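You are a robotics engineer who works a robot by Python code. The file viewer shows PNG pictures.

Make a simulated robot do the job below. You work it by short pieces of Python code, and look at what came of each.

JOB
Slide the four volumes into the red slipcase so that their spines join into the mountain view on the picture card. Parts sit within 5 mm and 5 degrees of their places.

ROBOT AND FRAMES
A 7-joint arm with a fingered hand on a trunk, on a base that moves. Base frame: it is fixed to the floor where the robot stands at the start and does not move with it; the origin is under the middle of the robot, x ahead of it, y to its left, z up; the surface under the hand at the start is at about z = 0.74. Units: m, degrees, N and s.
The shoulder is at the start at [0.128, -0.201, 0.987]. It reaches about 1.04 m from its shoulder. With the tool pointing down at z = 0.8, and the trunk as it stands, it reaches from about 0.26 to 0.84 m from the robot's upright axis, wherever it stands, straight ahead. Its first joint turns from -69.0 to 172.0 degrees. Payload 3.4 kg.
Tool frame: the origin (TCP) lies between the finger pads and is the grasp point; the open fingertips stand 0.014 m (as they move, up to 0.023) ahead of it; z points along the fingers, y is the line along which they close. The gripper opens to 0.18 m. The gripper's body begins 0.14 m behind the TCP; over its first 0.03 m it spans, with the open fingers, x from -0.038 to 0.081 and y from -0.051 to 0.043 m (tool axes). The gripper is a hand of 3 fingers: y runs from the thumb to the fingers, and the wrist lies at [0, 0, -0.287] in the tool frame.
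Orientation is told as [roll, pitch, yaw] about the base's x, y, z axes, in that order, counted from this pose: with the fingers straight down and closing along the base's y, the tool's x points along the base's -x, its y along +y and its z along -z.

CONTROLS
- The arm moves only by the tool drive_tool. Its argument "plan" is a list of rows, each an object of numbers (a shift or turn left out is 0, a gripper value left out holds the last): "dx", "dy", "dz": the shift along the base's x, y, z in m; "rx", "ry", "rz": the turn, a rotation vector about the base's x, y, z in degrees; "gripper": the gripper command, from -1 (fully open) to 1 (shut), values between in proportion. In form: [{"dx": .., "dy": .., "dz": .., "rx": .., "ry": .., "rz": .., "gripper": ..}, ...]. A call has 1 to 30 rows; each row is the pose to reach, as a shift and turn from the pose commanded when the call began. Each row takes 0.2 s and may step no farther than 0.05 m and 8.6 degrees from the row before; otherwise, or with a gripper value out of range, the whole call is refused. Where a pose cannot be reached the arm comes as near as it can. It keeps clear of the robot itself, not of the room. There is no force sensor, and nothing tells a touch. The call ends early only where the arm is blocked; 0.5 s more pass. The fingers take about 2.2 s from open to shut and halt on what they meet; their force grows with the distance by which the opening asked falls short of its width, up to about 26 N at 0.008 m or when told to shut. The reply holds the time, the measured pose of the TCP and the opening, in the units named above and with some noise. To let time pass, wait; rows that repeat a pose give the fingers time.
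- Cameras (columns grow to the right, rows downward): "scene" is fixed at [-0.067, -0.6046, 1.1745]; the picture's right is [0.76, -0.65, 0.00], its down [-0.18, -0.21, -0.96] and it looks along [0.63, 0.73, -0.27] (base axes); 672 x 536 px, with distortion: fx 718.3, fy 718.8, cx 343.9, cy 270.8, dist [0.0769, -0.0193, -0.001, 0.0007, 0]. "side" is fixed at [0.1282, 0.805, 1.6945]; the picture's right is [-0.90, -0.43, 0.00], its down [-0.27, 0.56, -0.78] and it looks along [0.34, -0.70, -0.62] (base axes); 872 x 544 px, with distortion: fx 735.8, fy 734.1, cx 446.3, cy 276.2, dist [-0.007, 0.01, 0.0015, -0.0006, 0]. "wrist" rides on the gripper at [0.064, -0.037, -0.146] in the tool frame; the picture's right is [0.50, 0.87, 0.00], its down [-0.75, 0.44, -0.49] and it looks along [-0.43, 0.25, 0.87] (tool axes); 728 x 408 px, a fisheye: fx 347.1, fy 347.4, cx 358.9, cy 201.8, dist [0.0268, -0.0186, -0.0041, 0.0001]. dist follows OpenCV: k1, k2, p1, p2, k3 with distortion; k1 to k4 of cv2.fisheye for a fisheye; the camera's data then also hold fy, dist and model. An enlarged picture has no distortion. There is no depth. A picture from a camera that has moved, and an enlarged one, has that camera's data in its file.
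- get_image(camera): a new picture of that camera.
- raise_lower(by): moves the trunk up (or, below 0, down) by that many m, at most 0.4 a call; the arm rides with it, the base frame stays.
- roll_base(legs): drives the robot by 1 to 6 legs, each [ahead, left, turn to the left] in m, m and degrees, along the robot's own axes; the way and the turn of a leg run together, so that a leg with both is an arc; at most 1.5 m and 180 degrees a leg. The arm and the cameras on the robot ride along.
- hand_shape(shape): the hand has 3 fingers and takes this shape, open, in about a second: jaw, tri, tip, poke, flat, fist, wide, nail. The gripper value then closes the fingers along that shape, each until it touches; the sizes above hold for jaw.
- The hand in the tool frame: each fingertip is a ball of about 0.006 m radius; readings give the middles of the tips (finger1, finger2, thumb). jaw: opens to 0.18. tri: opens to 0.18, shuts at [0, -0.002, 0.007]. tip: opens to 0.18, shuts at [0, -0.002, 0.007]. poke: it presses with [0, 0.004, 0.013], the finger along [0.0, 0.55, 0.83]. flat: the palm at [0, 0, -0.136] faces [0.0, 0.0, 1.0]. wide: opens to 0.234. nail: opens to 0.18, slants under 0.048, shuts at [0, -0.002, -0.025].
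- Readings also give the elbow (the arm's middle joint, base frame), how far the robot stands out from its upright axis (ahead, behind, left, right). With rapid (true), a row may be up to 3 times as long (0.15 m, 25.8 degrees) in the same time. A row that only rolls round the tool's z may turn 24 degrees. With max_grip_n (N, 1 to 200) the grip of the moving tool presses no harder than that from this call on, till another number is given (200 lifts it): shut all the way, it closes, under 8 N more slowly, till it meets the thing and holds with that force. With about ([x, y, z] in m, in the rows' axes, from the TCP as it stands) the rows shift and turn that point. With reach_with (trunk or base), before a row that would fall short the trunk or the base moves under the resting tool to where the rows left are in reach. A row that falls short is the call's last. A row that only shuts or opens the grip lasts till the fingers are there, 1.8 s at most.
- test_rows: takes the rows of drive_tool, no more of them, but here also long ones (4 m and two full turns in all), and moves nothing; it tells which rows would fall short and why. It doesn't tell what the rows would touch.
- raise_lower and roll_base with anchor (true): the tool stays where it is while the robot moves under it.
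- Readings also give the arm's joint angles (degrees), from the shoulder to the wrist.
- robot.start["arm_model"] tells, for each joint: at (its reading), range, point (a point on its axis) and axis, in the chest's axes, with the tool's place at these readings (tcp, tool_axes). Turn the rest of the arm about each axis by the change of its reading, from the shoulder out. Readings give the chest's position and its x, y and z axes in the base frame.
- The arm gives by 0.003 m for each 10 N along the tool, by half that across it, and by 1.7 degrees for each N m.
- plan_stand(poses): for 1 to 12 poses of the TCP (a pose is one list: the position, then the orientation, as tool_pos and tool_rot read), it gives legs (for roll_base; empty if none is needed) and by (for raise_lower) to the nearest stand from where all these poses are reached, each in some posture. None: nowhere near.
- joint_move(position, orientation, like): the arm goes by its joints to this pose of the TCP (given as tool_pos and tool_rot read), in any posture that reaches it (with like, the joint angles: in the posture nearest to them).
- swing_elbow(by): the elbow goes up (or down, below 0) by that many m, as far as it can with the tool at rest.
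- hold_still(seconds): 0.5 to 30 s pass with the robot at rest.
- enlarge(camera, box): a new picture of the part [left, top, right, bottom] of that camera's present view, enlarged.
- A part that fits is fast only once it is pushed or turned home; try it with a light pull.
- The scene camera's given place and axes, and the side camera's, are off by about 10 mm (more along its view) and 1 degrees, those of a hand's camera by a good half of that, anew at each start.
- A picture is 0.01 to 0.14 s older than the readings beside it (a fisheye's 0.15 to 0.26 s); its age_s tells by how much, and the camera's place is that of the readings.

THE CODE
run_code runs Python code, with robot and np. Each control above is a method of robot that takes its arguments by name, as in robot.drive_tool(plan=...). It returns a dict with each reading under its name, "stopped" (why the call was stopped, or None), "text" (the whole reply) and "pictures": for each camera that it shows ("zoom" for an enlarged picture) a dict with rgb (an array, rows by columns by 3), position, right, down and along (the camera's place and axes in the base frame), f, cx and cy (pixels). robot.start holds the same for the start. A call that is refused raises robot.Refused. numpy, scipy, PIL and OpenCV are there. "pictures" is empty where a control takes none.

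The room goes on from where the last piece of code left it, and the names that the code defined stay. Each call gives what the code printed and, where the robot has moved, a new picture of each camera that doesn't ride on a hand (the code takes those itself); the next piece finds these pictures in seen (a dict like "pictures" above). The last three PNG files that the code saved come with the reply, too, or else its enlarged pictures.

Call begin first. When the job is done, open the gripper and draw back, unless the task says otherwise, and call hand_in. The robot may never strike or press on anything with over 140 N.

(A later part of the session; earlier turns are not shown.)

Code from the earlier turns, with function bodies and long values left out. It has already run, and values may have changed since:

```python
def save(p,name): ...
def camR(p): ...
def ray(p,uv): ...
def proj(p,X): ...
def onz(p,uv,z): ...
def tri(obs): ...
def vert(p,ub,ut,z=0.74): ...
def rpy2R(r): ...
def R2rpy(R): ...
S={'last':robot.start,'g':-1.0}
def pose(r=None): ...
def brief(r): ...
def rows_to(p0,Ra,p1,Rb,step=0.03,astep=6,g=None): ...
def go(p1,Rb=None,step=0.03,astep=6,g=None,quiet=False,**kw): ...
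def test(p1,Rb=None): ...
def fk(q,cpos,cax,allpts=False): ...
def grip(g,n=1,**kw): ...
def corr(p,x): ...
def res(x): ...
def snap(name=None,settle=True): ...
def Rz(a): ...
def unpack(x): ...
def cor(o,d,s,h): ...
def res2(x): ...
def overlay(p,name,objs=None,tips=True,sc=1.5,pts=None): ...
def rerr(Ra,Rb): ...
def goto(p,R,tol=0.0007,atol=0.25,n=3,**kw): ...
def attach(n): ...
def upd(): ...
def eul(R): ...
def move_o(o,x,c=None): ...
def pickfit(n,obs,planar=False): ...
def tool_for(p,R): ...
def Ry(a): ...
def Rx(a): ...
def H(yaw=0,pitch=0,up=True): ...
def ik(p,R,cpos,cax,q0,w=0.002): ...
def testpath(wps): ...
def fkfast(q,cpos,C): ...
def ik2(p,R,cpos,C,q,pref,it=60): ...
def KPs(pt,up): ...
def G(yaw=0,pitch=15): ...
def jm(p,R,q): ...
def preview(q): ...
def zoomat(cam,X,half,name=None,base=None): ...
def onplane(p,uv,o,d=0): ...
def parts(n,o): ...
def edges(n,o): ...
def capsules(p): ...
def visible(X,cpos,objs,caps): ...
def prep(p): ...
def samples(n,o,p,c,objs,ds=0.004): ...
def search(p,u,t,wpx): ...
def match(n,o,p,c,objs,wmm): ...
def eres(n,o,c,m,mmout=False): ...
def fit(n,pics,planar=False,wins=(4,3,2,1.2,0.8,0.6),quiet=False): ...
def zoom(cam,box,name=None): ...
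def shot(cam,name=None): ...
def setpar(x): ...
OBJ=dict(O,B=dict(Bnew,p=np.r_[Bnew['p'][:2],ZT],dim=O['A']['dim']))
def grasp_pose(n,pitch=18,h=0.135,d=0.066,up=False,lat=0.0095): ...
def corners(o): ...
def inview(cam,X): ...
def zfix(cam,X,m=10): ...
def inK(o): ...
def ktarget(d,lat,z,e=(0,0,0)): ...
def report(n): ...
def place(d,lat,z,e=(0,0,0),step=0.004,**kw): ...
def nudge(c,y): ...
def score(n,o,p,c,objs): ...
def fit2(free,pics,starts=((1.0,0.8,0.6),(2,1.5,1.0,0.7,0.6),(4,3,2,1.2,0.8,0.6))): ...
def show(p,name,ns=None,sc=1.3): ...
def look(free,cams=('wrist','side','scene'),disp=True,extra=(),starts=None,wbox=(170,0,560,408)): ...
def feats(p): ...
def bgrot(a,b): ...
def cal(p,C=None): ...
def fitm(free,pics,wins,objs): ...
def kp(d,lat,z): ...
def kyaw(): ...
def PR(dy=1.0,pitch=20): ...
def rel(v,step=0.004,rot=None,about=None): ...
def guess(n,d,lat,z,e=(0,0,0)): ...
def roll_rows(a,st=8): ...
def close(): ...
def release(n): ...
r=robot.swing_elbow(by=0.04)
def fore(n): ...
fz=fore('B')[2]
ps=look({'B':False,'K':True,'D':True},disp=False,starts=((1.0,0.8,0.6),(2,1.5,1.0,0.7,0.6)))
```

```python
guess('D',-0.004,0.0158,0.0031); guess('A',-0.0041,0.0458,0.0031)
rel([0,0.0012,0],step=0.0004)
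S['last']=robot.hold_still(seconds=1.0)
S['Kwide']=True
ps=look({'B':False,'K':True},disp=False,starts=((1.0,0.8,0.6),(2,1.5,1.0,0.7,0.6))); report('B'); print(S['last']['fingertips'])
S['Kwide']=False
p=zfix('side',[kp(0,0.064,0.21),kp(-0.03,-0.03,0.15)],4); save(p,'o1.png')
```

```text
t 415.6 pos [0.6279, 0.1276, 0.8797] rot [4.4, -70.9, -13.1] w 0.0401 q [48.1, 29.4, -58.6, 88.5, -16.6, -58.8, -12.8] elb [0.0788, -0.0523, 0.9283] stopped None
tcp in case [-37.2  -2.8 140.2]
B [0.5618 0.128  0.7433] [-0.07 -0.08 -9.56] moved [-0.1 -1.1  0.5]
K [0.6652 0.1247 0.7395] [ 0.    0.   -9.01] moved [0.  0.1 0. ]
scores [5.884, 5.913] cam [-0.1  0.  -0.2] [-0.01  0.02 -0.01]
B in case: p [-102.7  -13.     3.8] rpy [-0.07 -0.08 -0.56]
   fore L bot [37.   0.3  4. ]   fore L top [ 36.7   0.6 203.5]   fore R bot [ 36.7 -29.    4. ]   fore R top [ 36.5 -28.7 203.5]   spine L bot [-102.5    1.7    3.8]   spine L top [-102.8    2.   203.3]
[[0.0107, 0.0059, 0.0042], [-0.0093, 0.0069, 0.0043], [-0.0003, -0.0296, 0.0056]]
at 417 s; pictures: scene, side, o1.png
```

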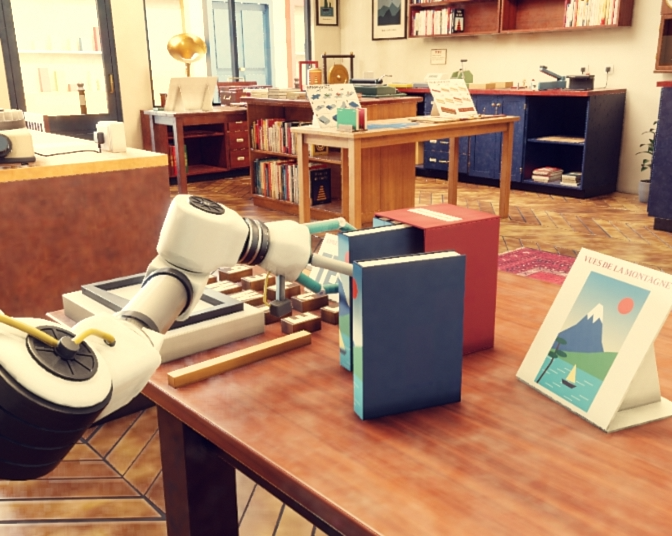

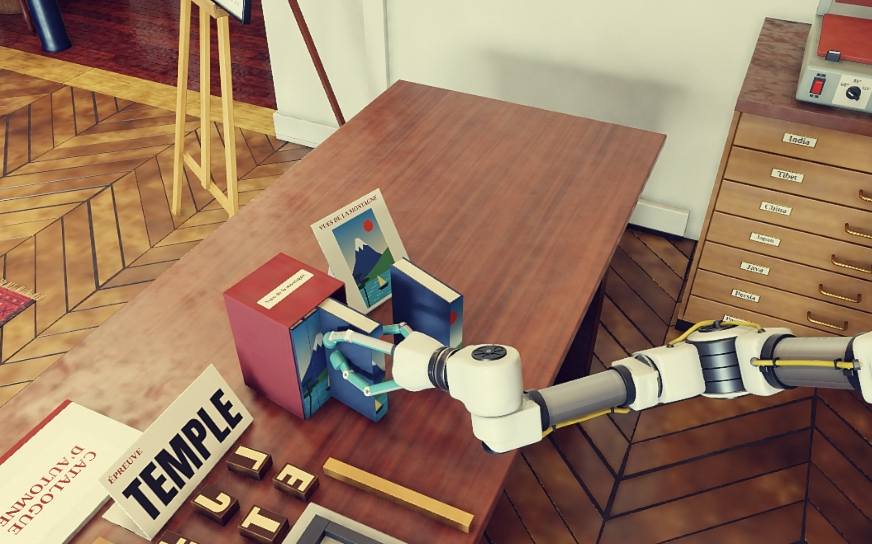

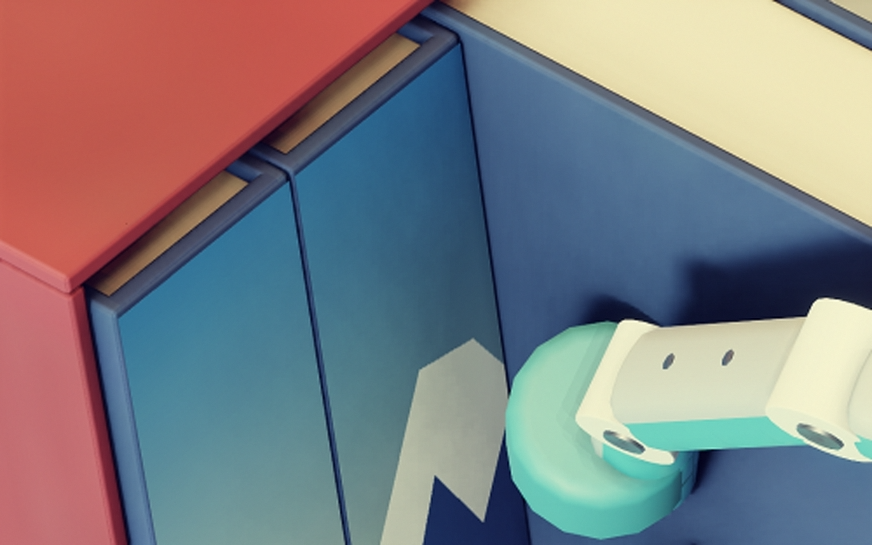

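```python
rel([0,-0.0014,-0.001],step=0.0005)
guess('B',-0.1025,-0.0142,0.003)
release('B')
lat=inK(OBJ['B'])[0][1]-0.001
grip(0.95,n=2)
go(kp(-0.135,lat,0.07),PR(),step=0.012,astep=5)
goto(kp(-0.127,lat,0.07),PR(),tol=0.0012,atol=0.6)
w=shot('wrist'); print('camera',cal(w)['position']); overlay(w,'o3')
```

```text
t 417.9 pos [0.628, 0.1276, 0.8796] rot [4.4, -71.0, -13.2] w 0.0399 q [48.1, 29.4, -58.6, 88.5, -16.6, -58.7, -12.8] elb [0.0788, -0.0523, 0.9283] stopped None
tcp in case [-37.2  -3.  140.1]
g 0.56 w 0.0368 tips [[0.0139, 0.0074, 0.007], [-0.0116, 0.0079, 0.0062], [0.0001, -0.0328, 0.007]] pos [0.6278, 0.1273, 0.8783] rot [4.4, -70.8, -13.3] None
g 0.5 w 0.0459 tips [[0.0247, 0.0152, 0.0068], [-0.0249, 0.0145, 0.0064], [-0.0002, -0.0296, 0.0072]] pos [0.6284, 0.1272, 0.8782] rot [4.5, -70.8, -13.4] None
g 0.44 w 0.0511 tips [[0.0262, 0.0168, 0.0068], [-0.0281, 0.0162, 0.0069], [-0.0001, -0.0322, 0.0067]] pos [0.6268, 0.1278, 0.8784] rot [4.5, -70.8, -13.3] None
g 0.38 w 0.0557 tips [[0.03, 0.0166, 0.0073], [-0.0287, 0.0178, 0.0072], [-0.0004, -0.034, 0.0071]] pos [0.6267, 0.128, 0.8784] rot [4.5, -70.8, -13.3] None
t 424.0 pos [0.613, 0.1296, 0.8779] rot [4.5, -70.8, -13.4] w 0.0556 q [46.7, 30.3, -58.4, 91.2, -17.1, -60.0, -12.6] elb [0.0698, -0.0612, 0.9248] stopped None
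tcp in case [-52.3  -3.4 138.4]
g 0.2 w 0.0719 tips [[0.0356, 0.0215, 0.0076], [-0.037, 0.0214, 0.0073], [-0.0006, -0.0416, 0.0066]] pos [0.613, 0.1298, 0.8777] rot [4.5, -70.8, -13.3] None
t 426.4 pos [0.5241, 0.1427, 0.8788] rot [4.5, -70.8, -13.3] w 0.0723 q [39.3, 34.9, -59.4, 107.4, -21.3, -70.0, -11.4] elb [0.0275, -0.0861, 0.9043] stopped None
tcp in case [-142.1   -4.3  139.3]
B [0.5624 0.1277 0.7394] [-0.03 -1.6  -9.41] moved [ 0.7  0.5 -0.2]
K [0.6651 0.1252 0.7395] [ 0.    0.   -9.17] moved [-0.1  0.3  0. ]
scores [5.857, 5.857, 5.857] cam [ 0.3  0.4 -0.4] [0.   0.05 0.  ]
B in case: p [-101.8  -13.9   -0.1] rpy [-0.03 -1.6  -0.24]
   fore L bot [37.7  0.2  3.8]   fore L top [ 32.1   0.3 203.2]   fore R bot [ 37.6 -29.2   3.8]   fore R top [ 32.  -29.  203.2]   spine L bot [-101.8    0.7   -0.1]   spine L top [-107.3    0.9  199.3]
g 0.95 w 0.0049 tips [[0.0075, 0.0041, 0.0069], [-0.0062, 0.0026, 0.0065], [-0.0009, -0.0085, 0.0064]] pos [0.5241, 0.1425, 0.8788] rot [4.4, -70.8, -13.3] None
t 430.6 pos [0.5283, 0.134, 0.8077] rot [-53.7, -54.5, 51.1] w 0.0052 q [43.0, 38.8, -71.0, 100.0, -23.7, -64.6, -29.2] elb [0.0319, -0.1058, 0.9258] stopped None
t 431.8 pos [0.5371, 0.1306, 0.8086] rot [-54.4, -54.5, 51.5] w 0.0052 q [43.5, 38.3, -70.8, 98.4, -23.7, -63.6, -29.3] elb [0.037, -0.104, 0.9253] stopped None
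camera [0.3789 0.0817 0.8275]
at 432 s; pictures: scene, side, o3.png
```

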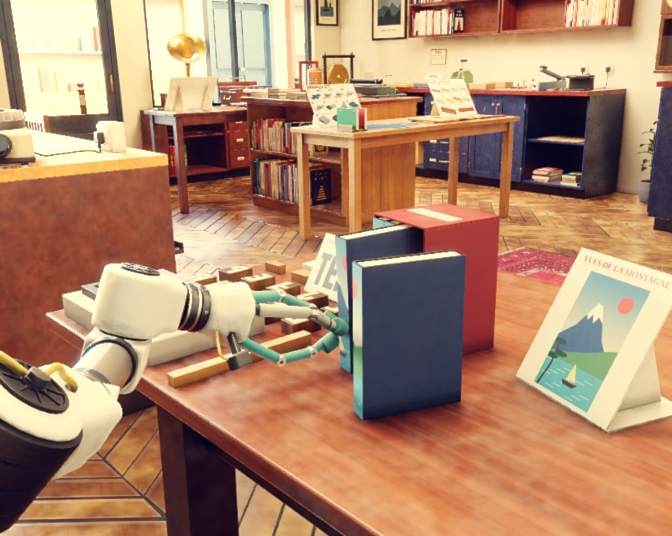

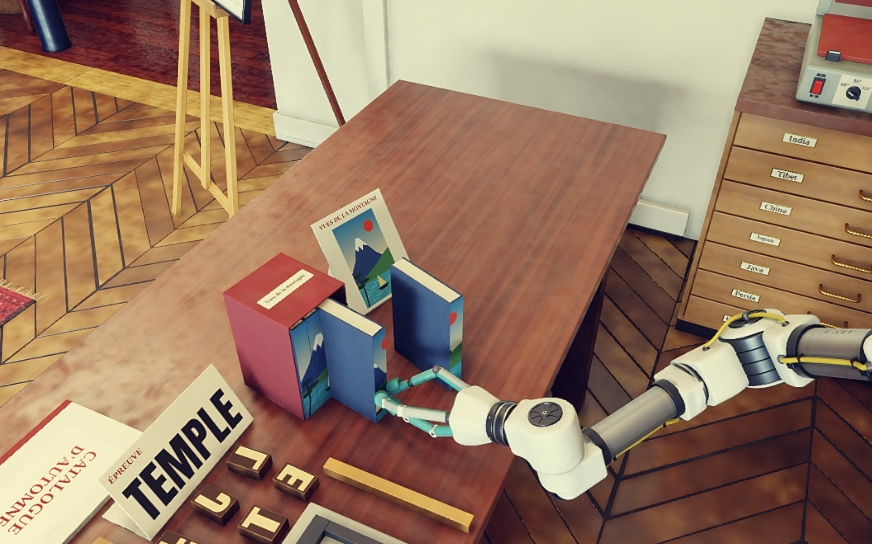

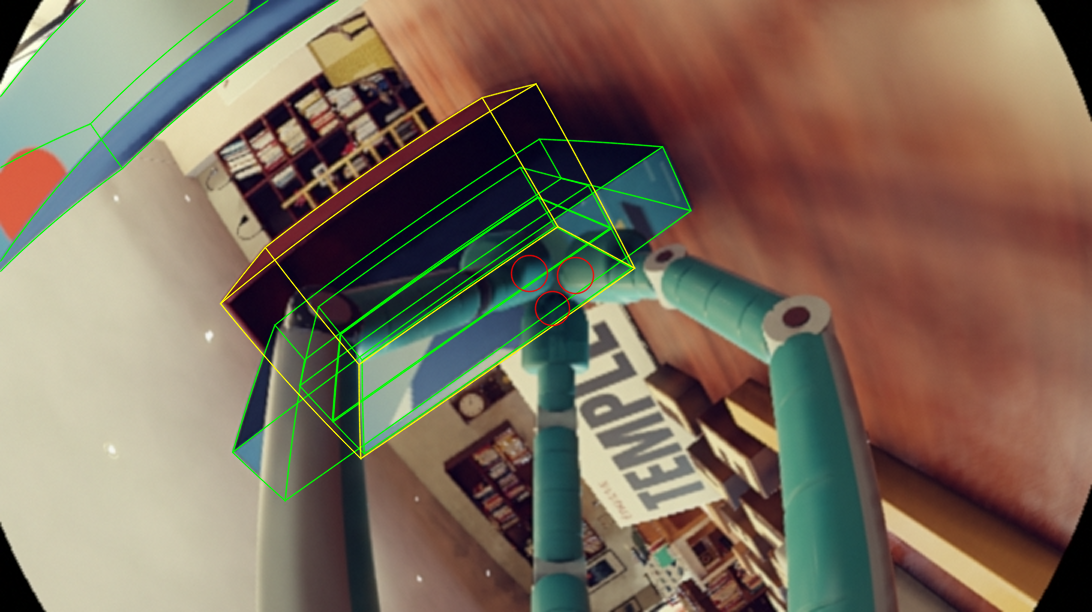

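```python
rel([0.051,0.0,0.001])
guess('B',-0.0595,-0.0142,0.003)
ps=look({'B':False,'K':True},disp=False); report('B')
d=inK(OBJ['B'])[0][0]
rel([-0.013-d,0.0004,0.0005])
guess('B',-0.013,-0.0142,0.003)
ps=look({'B':False,'K':True}); report('B')
```

```text
t 435.0 pos [0.5862, 0.1238, 0.8087] rot [-54.4, -54.5, 51.5] w 0.0052 q [47.1, 35.2, -69.8, 89.5, -21.4, -57.8, -30.2] elb [0.0558, -0.0841, 0.9323] stopped None
tcp in case [-77.7 -14.   69.2]
B [0.6038 0.121  0.7424] [ 0.03  0.12 -9.15] moved [-0.1  0.2 -0.2]
K [0.6653 0.1252 0.7395] [ 0.    0.   -9.15] moved [ 0.2 -0.   0. ]
scores [5.614, 5.617, 5.615] cam [ 0.8 -0.2  0.1] [ 0.   -0.01 -0.02]
B in case: p [-60.1 -13.9   2.9] rpy [ 0.03  0.12 -0.01]
   fore L bot [79.5  0.7  2.6]   fore L top [ 79.9   0.6 202.1]   fore R bot [ 79.5 -28.6   2.6]   fore R top [ 79.9 -28.7 202.1]   spine L bot [-60.1   0.8   2.9]   spine L top [-59.6   0.7 202.4]
t 438.5 pos [0.634, 0.1159, 0.8106] rot [-54.4, -54.5, 51.5] w 0.0048 q [51.1, 32.0, -70.4, 79.9, -19.6, -52.1, -30.1] elb [0.0832, -0.0683, 0.9435] stopped None
tcp in case [-29.4 -14.1  71.1]
B [0.6504 0.1136 0.7427] [ 0.09  0.11 -8.93] moved [0.4 0.4 0.1]
K [0.6655 0.1251 0.7395] [ 0.    0.   -9.03] moved [0.2 0.  0. ]
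scores [5.241, 5.234, 5.233] cam [ 0.1 -0.  -0.1] [-0.04  0.02 -0.06]
B in case: p [-13.1 -13.7   3.2] rpy [0.09 0.11 0.1 ]
   fore L bot [126.4   1.2   3. ]   fore L top [126.8   0.8 202.5]   fore R bot [126.5 -28.2   3. ]   fore R top [126.8 -28.5 202.5]   spine L bot [-13.1   0.9   3.3]   spine L top [-12.8   0.6 202.8]
at 439 s; pictures: scene, side, o1.png, o2.png, o3.png
```

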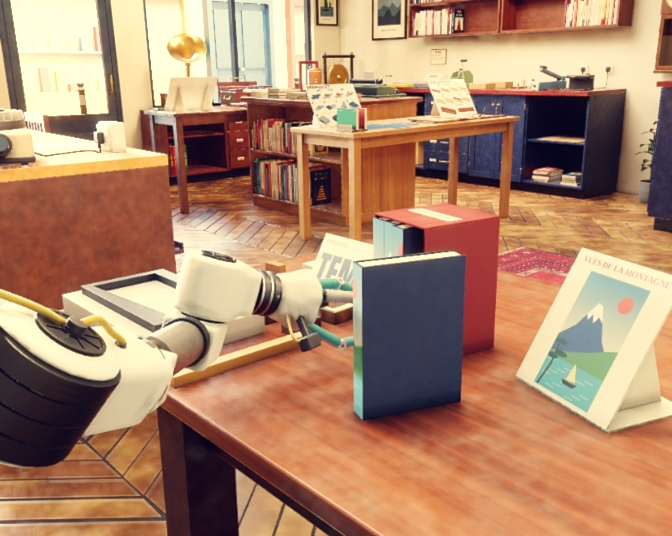

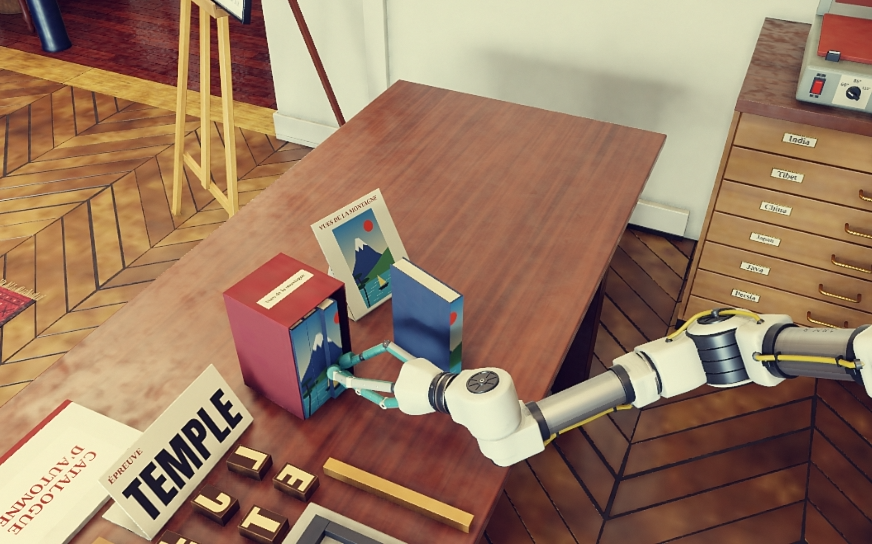

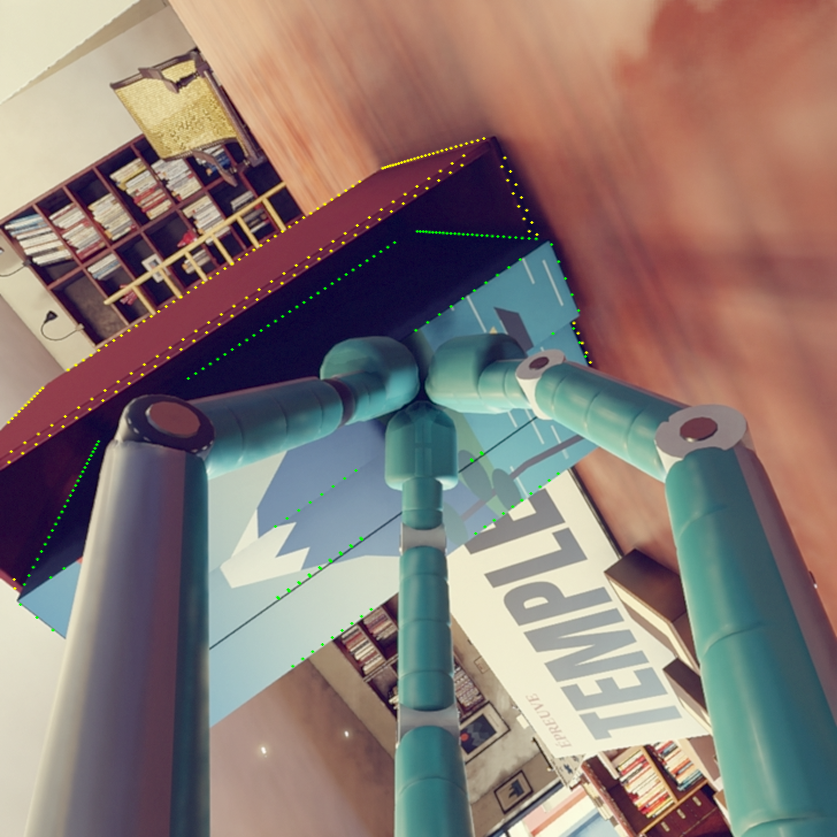

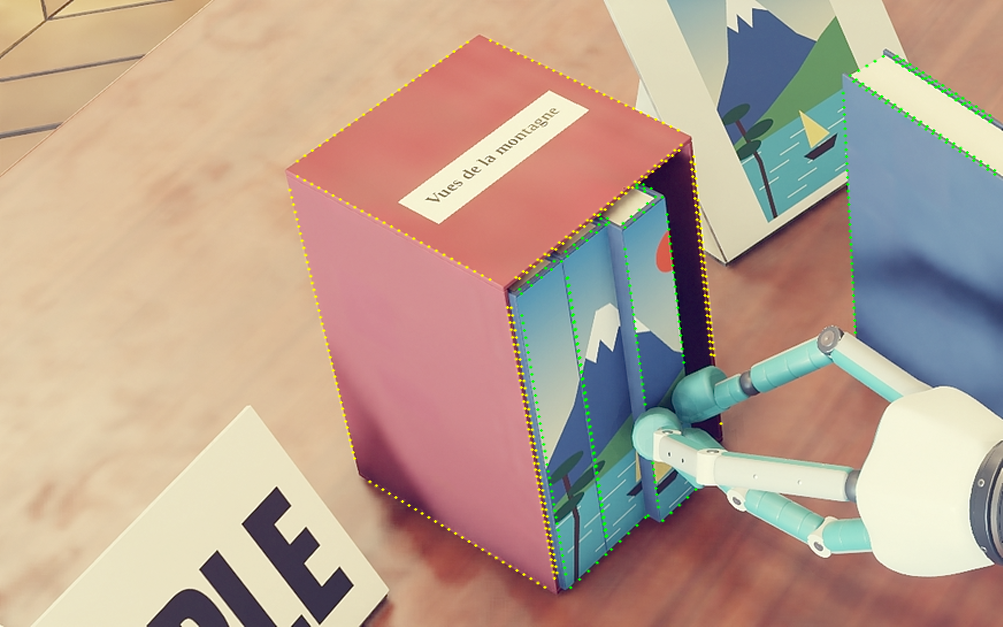

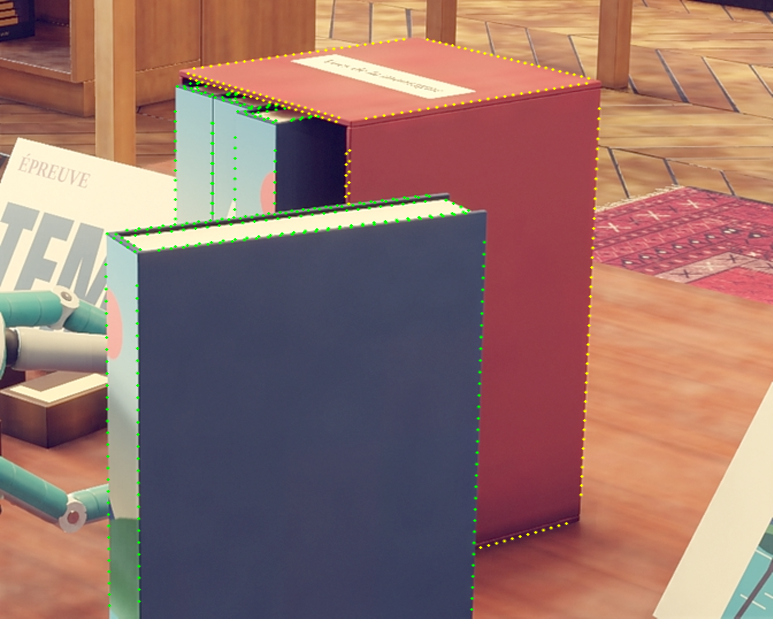

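```python
guess('A',-0.0041,0.0458,0.0031); guess('D',-0.004,0.016,0.0031)
rel([-0.07,0,0.015],step=0.01)
go(kp(-0.17,0.0,0.135),G(-12,18),step=0.015,astep=5); grip(0.1)
r=robot.swing_elbow(by=-0.04); S['last']=r; brief(r)
go((0.43,0.12,0.875),G(-19,18),step=0.02)
tp,tR,ax=grasp_pose('C',d=0.0635,lat=0.009)
goto(tp-ax*0.115,tR,step=0.02,tol=0.0015,atol=0.5)
S['refs']=[]
ps=look({'C':True})
```

```text
t 441.4 pos [0.5664, 0.1256, 0.8252] rot [-54.3, -54.6, 51.5] w 0.0039 q [47.1, 37.6, -70.9, 95.7, -20.4, -62.0, -30.7] elb [0.0521, -0.099, 0.9387] stopped None
tcp in case [-97.9 -15.   85.7]
t 443.3 pos [0.4966, 0.1532, 0.874] rot [-0.8, -71.9, -11.1] w 0.0039 q [37.6, 32.8, -61.1, 109.3, -26.2, -76.6, -11.1] elb [0.0226, -0.0733, 0.8929] stopped None
g 0.1 w 0.0806 tips [[0.0404, 0.0231, 0.007], [-0.0396, 0.0232, 0.0065], [-0.0001, -0.0468, 0.0081]] pos [0.4964, 0.1528, 0.8738] rot [-0.9, -71.9, -11.0] None
t 445.4 pos [0.4963, 0.1531, 0.8739] rot [-0.9, -71.8, -11.0] w 0.0807 q [29.5, 26.2, -49.9, 108.5, -30.3, -72.5, -20.5] elb [-0.0057, -0.0363, 0.853] stopped None
t 446.8 pos [0.4286, 0.1209, 0.8759] rot [0.3, -72.0, -19.2] w 0.0807 q [22.3, 27.6, -48.9, 116.9, -36.9, -81.5, -18.8] elb [-0.0474, -0.0484, 0.8396] stopped None
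t 449.0 pos [0.4386, 0.0377, 0.8733] rot [0.4, -72.0, -19.8] w 0.0807 q [18.6, 36.9, -41.6, 118.4, -31.2, -74.4, -16.7] elb [-0.0744, -0.1032, 0.8652] stopped None
C [0.4836 0.0115 0.7395] [  0.     0.   -19.37] moved [ 0.  -0.2 -0. ]
scores [6.028, 6.032, 6.032] cam [ 0.5  0.5 -0.2] [-0.01  0.02  0.08]
at 449 s; pictures: scene, side, o1.png, o2.png, o3.png
```

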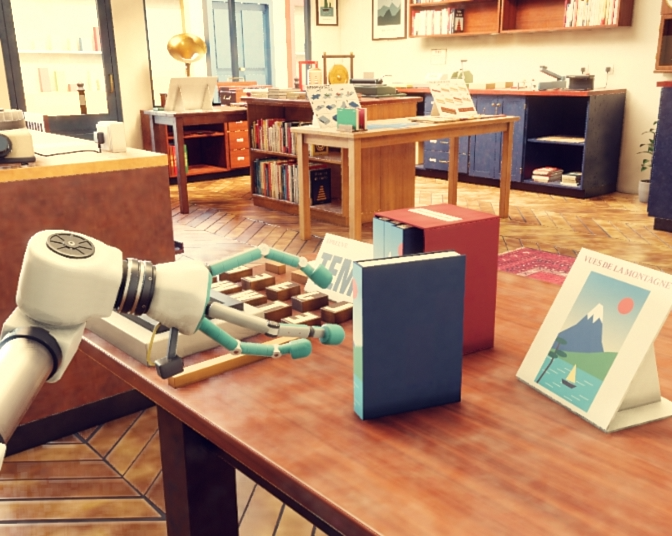

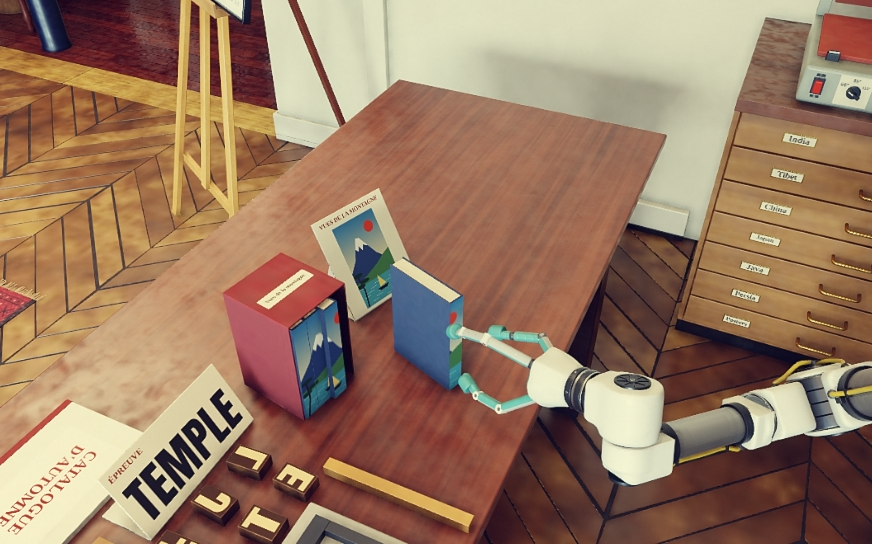

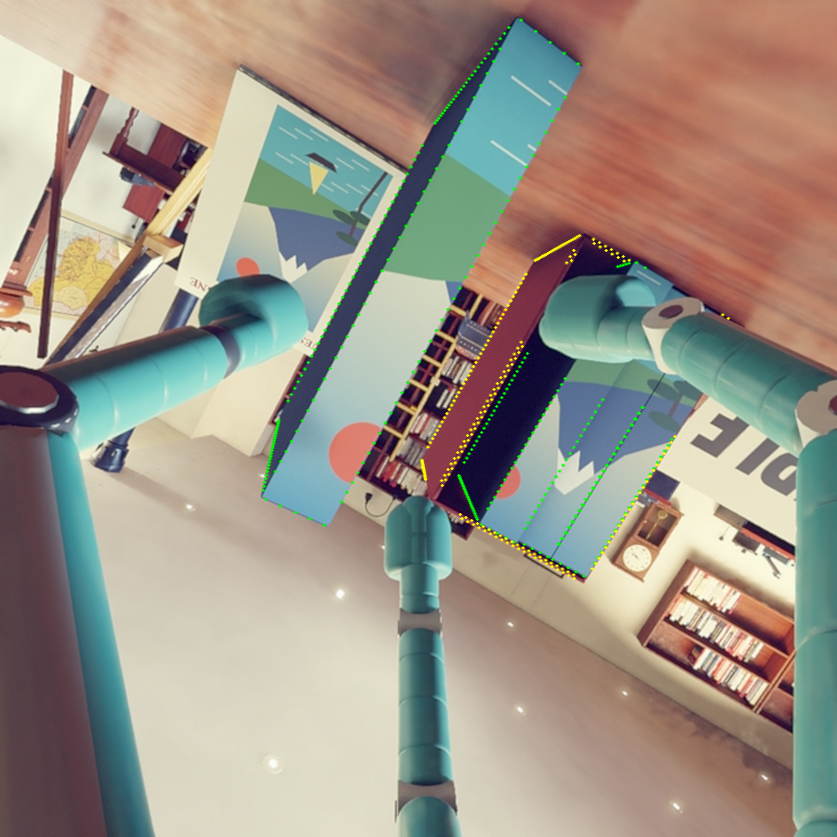

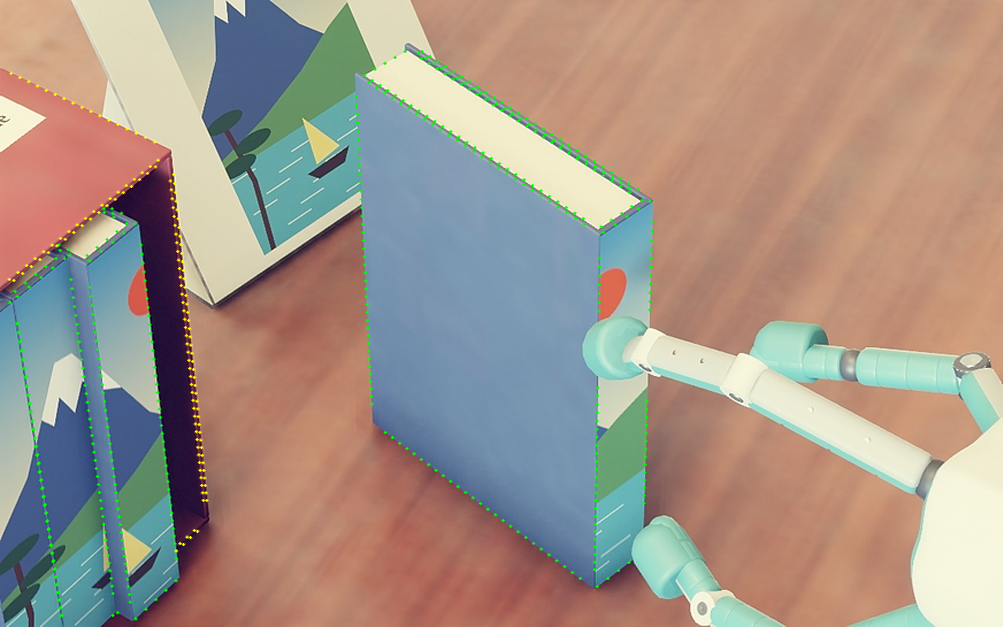

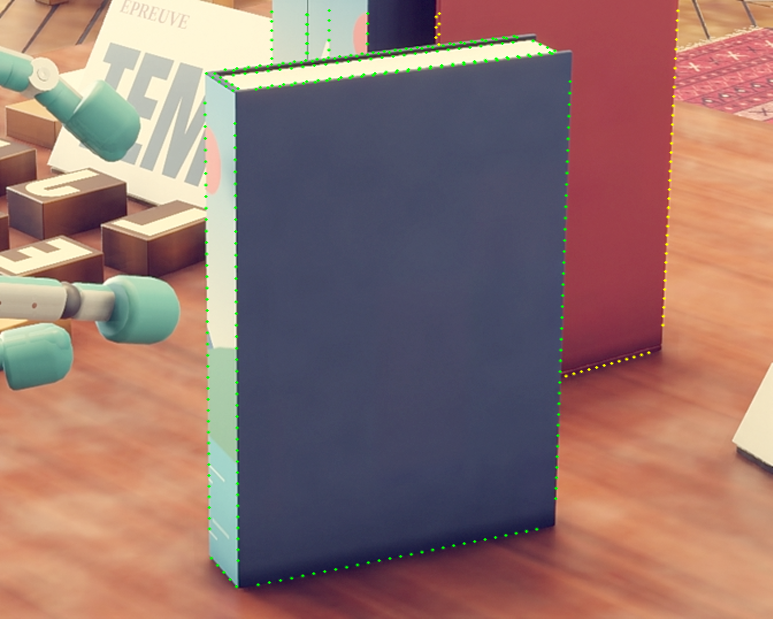

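```python
tp,tR,ax=grasp_pose('C',d=0.063,lat=0.009)
go(tp-ax*0.008,tR,step=0.015); goto(tp,tR,tol=0.001,atol=0.5)
close(); attach('C')
go(pose()[0]+[0,0,0.018],tR,step=0.005)
ps=look('C',disp=False,starts=((2,1.5,1.0,0.7,0.6),(6,4,3,2,1.2,0.8,0.6))); print(S['held'][1],S['last']['fingertips'])
place(-0.18,-0.0455,0.014,step=0.012)
r=robot.swing_elbow(by=0.04); S['last']=r; brief(r)
S['refs']=['K']
ps=look({'C':False,'K':True},starts=((2,1.5,1.0,0.7,0.6),(4,3,2,1.2,0.8,0.6))); report('C')
```

```text
t 451.6 pos [0.5391, 0.0017, 0.8739] rot [0.4, -72.2, -19.8] w 0.0807 q [29.3, 35.3, -40.5, 102.6, -24.1, -64.6, -17.7] elb [-0.0148, -0.0913, 0.8819] stopped None
t 454.7 pos [0.546, 0.0001, 0.8738] rot [-1.2, -71.9, -17.9] w 0.0807 q [30.1, 35.3, -40.6, 101.3, -23.5, -63.6, -18.3] elb [-0.0114, -0.0947, 0.8844] stopped None
g 0.35 w 0.0582 tips [[0.0304, 0.0176, 0.0073], [-0.0308, 0.0181, 0.0074], [0.0001, -0.0359, 0.0069]] pos [0.546, 0.0002, 0.8738] rot [-0.9, -71.9, -18.2] None
g 0.5 w 0.0466 tips [[0.0268, 0.0152, 0.0074], [-0.0266, 0.0153, 0.0071], [0.0006, -0.0296, 0.0078]] pos [0.5458, -0.0, 0.8739] rot [-1.0, -71.9, -18.1] None
g 0.56 w 0.0415 tips [[0.0246, 0.0141, 0.007], [-0.0261, 0.014, 0.008], [0.0001, -0.027, 0.0078]] pos [0.5458, 0.0001, 0.8739] rot [-1.0, -71.9, -18.1] None
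g 0.6 w 0.0383 tips [[0.0162, 0.0112, 0.0055], [-0.0162, 0.0111, 0.0059], [-0.0005, -0.0265, 0.007]] pos [0.5461, -0.0, 0.8736] rot [-0.9, -71.9, -18.2] None
g 0.65 w 0.0375 tips [[0.0108, 0.01, 0.0044], [-0.0122, 0.0088, 0.0052], [0.0006, -0.0277, 0.0058]] pos [0.5455, -0.0005, 0.8723] rot [-0.8, -71.9, -18.3] None
t 462.8 pos [0.547, -0.0007, 0.8905] rot [-0.7, -71.8, -18.4] w 0.0375 q [31.3, 35.5, -40.2, 103.1, -21.6, -65.4, -20.0] elb [-0.0056, -0.0932, 0.8896] stopped None
C [0.4832 0.0085 0.7559] [ -0.86  -0.09 -18.39] moved [-1.3 -0.3 -1.7]
scores [6.237, 6.235] cam [ 0.4 -0.2 -0.2] [-0.02  0.02 -0.  ]
[ 0.1478 -0.0118 -0.0182] [[0.0112, 0.0084, 0.0042], [-0.0108, 0.0079, 0.0052], [-0.0002, -0.0284, 0.0075]]
t 465.9 pos [0.544, 0.1087, 0.8895] rot [3.1, -72.2, -13.0] w 0.0382 q [32.5, 30.3, -45.6, 104.8, -23.2, -64.0, -21.7] elb [0.0086, -0.0634, 0.8775] stopped None
t 467.1 pos [0.5438, 0.1086, 0.8894] rot [2.3, -72.2, -12.3] w 0.0379 q [40.7, 37.5, -58.0, 105.5, -20.0, -67.2, -11.3] elb [0.029, -0.1009, 0.9168] stopped None
C [0.4812 0.1107 0.7539] [  0.14  -0.22 -10.49] moved [ 1.1 -0.8 -0.4]
K [0.6654 0.1251 0.7395] [ 0.    0.   -9.06] moved [-0.1  0.  -0. ]
scores [5.879, 5.879] cam [ 0.3 -0.6 -0.3] [-0.08  0.03 -0.11]
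C in case: p [-179.6  -43.2   14.4] rpy [ 0.14 -0.22 -1.43]
   fore L bot [-39.8 -32.1  15. ]   fore L top [-40.5 -32.5 214.5]   fore R bot [-40.5 -61.4  14.9]   fore R top [-41.3 -61.8 214.4]   spine L bot [-179.2  -28.6   14.4]   spine L top [-180.   -29.   213.9]
at 468 s; pictures: scene, side, o1.png, o2.png, o3.png
```

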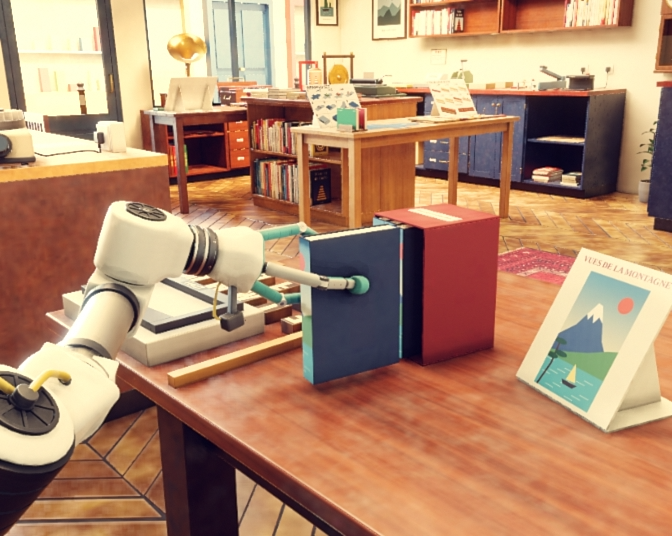

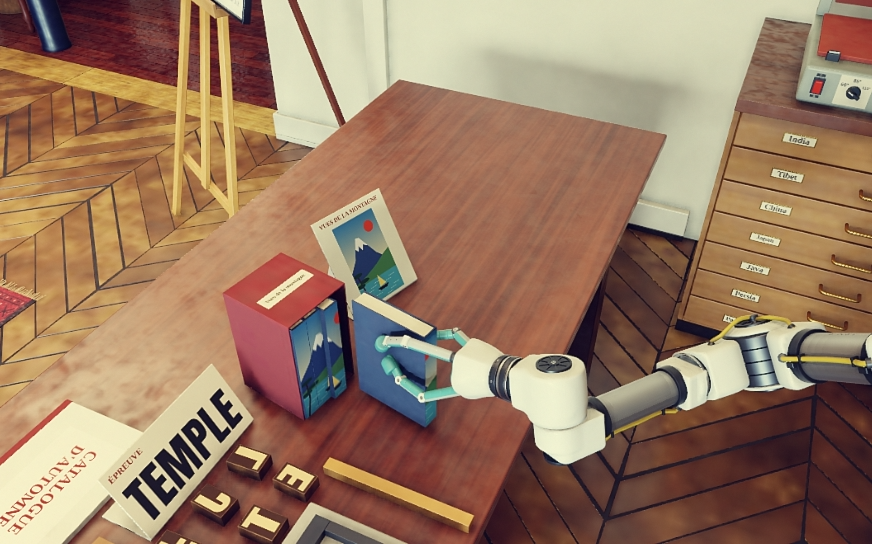

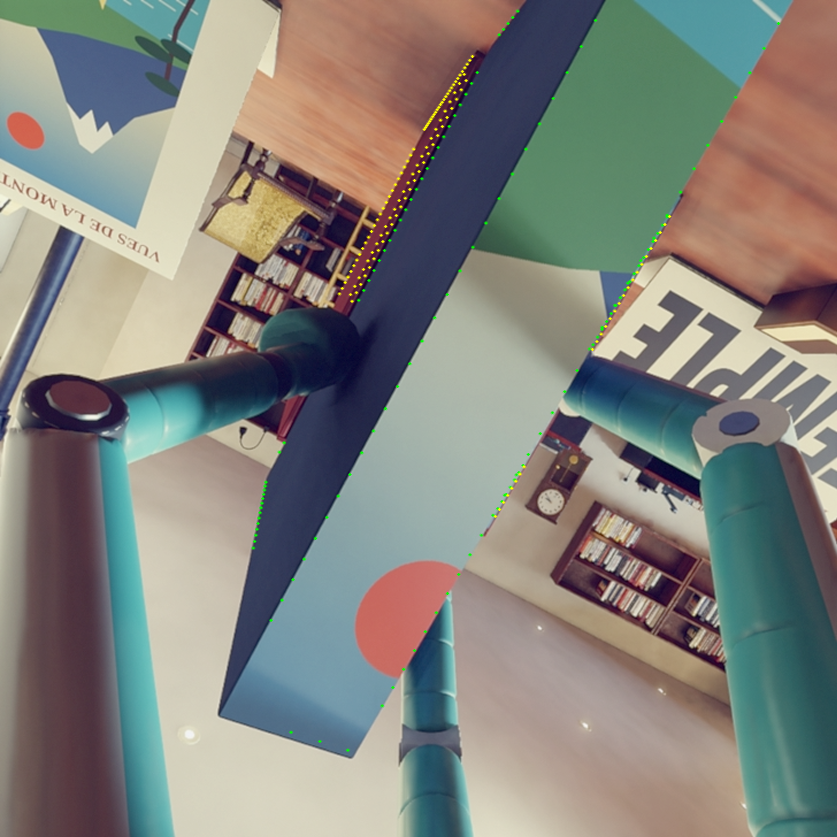

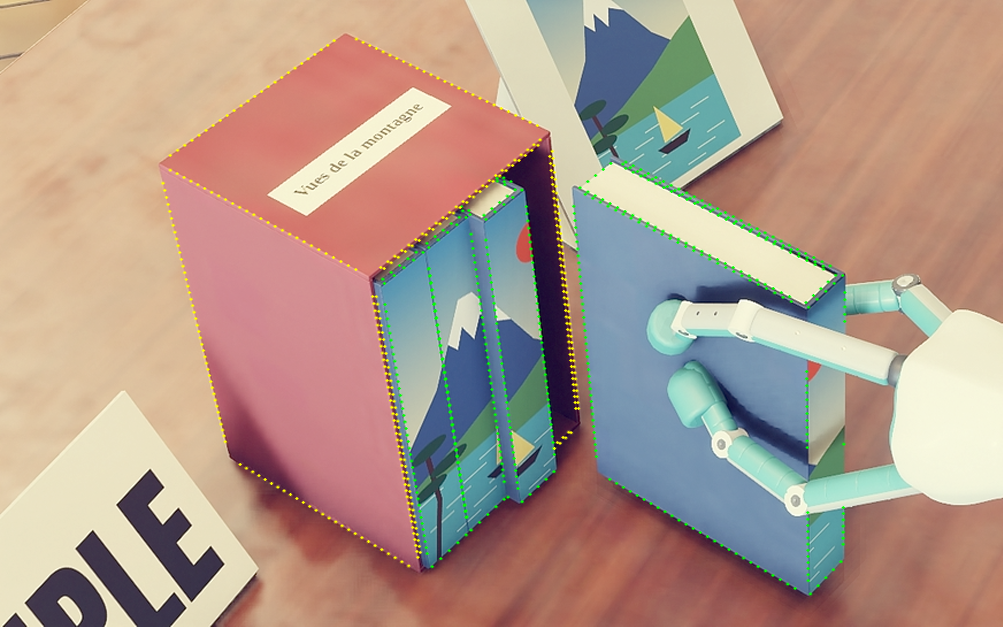

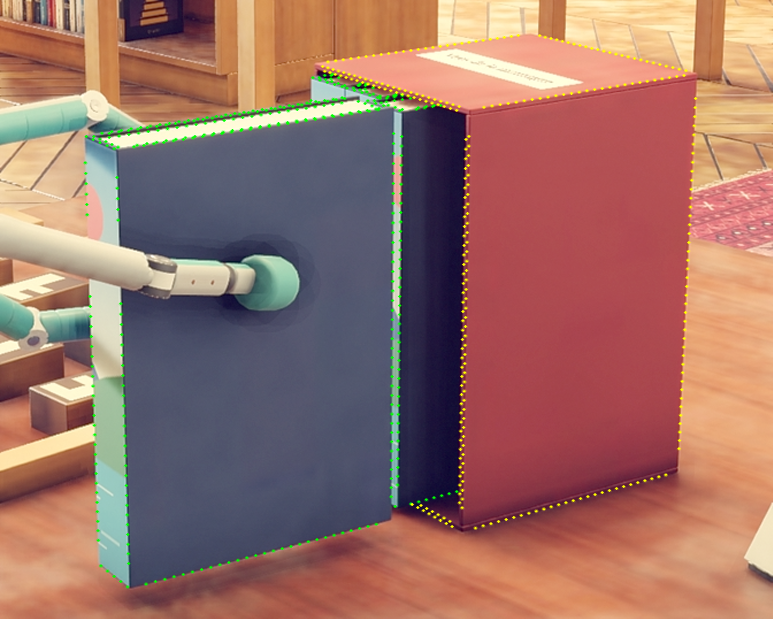

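```python
S['refs']=[]
place(-0.162,-0.0455,0.0052)
ps=look({'C':False,'K':True},disp=False,starts=((2,1.5,1.0,0.7,0.6),(4,3,2,1.2,0.8,0.6))); report('C')
show(ps[0],'o1',sc=1.15); show(ps[2],'o2',sc=1.15)
```

```text
t 469.2 pos [0.5621, 0.1045, 0.8812] rot [2.7, -71.8, -11.4] w 0.038 q [41.4, 37.4, -57.8, 102.0, -19.1, -62.9, -11.2] elb [0.0324, -0.0998, 0.9218] stopped None
C [0.4986 0.106  0.7453] [ 0.41 -0.16 -9.04] moved [-0.8  0.7 -0.5]
K [0.6654 0.1251 0.7395] [ 0.   0.  -9.1] moved [ 0.  -0.1  0. ]
scores [6.003, 6.003] cam [ 0.2  0.3 -0.3] [-0.05  0.03 -0.01]
C in case: p [-161.7  -45.2    5.9] rpy [ 0.41 -0.16  0.06]
   fore L bot [-22.2 -30.4   6.4]   fore L top [-22.7 -31.8 205.9]   fore R bot [-22.2 -59.7   6.2]   fore R top [-22.7 -61.1 205.7]   spine L bot [-161.7  -30.5    6. ]   spine L top [-162.3  -32.   205.5]
at 470 s; pictures: scene, side, o1.png, o2.png
```

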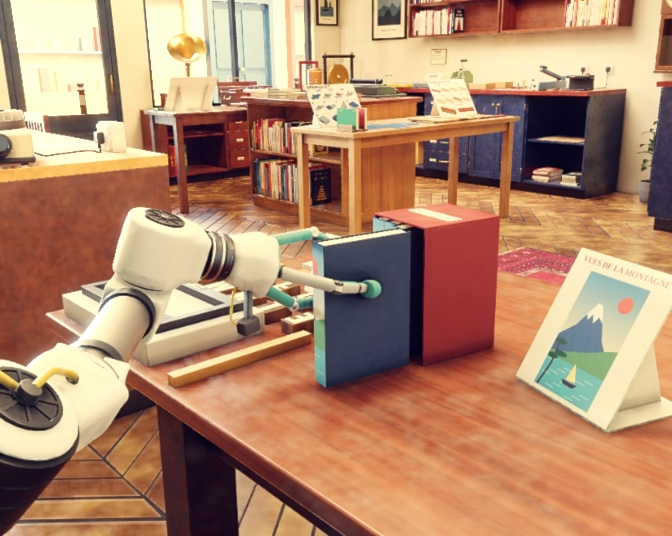

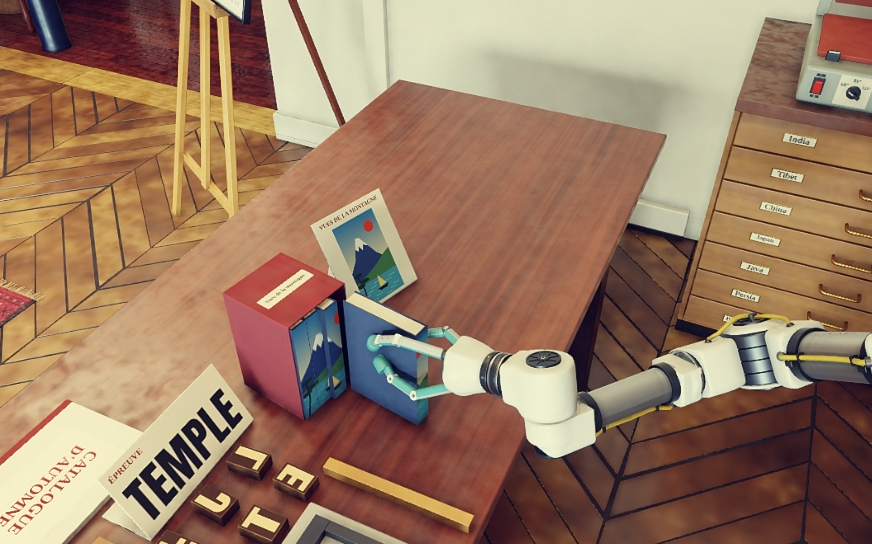

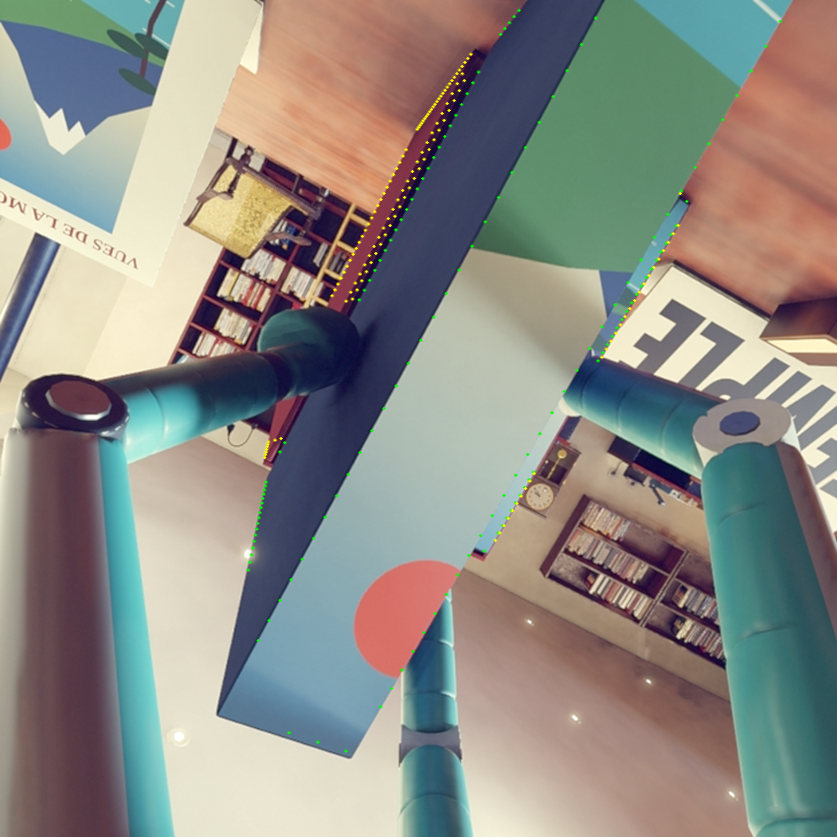

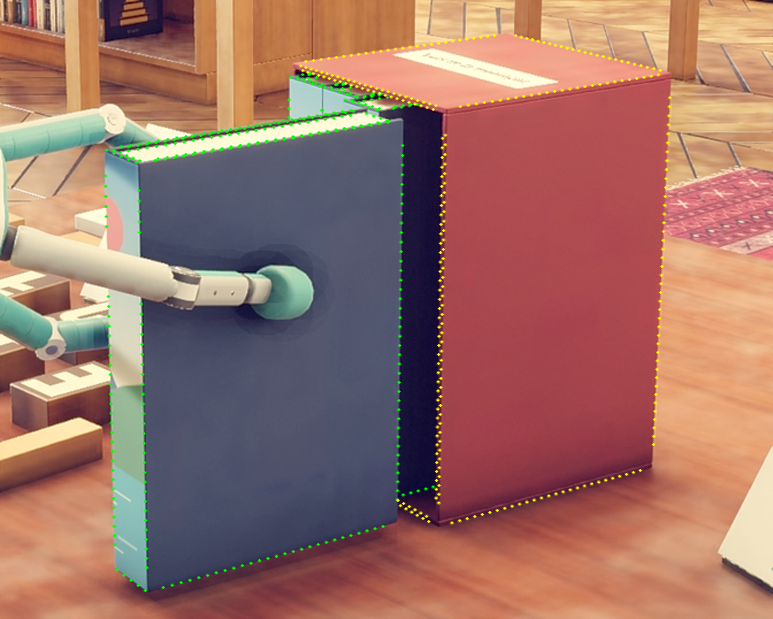

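```python
rel([0.016,0.0,-0.0015],step=0.003,rot=[-0.4,0,0])
ps=look({'C':False,'K':True},disp=False,starts=((2,1.5,1.0,0.7,0.6),(4,3,2,1.2,0.8,0.6))); report('C')
show(ps[0],'o1',sc=1.15); show(ps[2],'o2',sc=1.15)
```

```text
t 471.3 pos [0.5782, 0.1013, 0.8776] rot [1.1, -71.8, -9.9] w 0.038 q [43.3, 36.6, -58.7, 98.5, -18.6, -61.1, -11.0] elb [0.0393, -0.0957, 0.9243] stopped None
tcp in case [-82.4 -37.3 138.1]
C [0.515  0.1023 0.7424] [-0.09 -0.15 -9.04] moved [0.6 0.8 0.8]
K [0.6654 0.1251 0.7395] [ 0.    0.   -9.08] moved [-0.  0.  0.]
scores [5.99, 5.99] cam [ 0.7 -0.5 -0. ] [-0.01 -0.01 -0.08]
C in case: p [-144.9  -46.2    3. ] rpy [-0.09 -0.15  0.04]
   fore L bot [ -5.3 -31.4   3.3]   fore L top [ -5.9 -31.1 202.8]   fore R bot [ -5.3 -60.8   3.3]   fore R top [ -5.8 -60.5 202.8]   spine L bot [-144.9  -31.5    2.9]   spine L top [-145.4  -31.2  202.4]
at 472 s; pictures: scene, side, o1.png, o2.png
```

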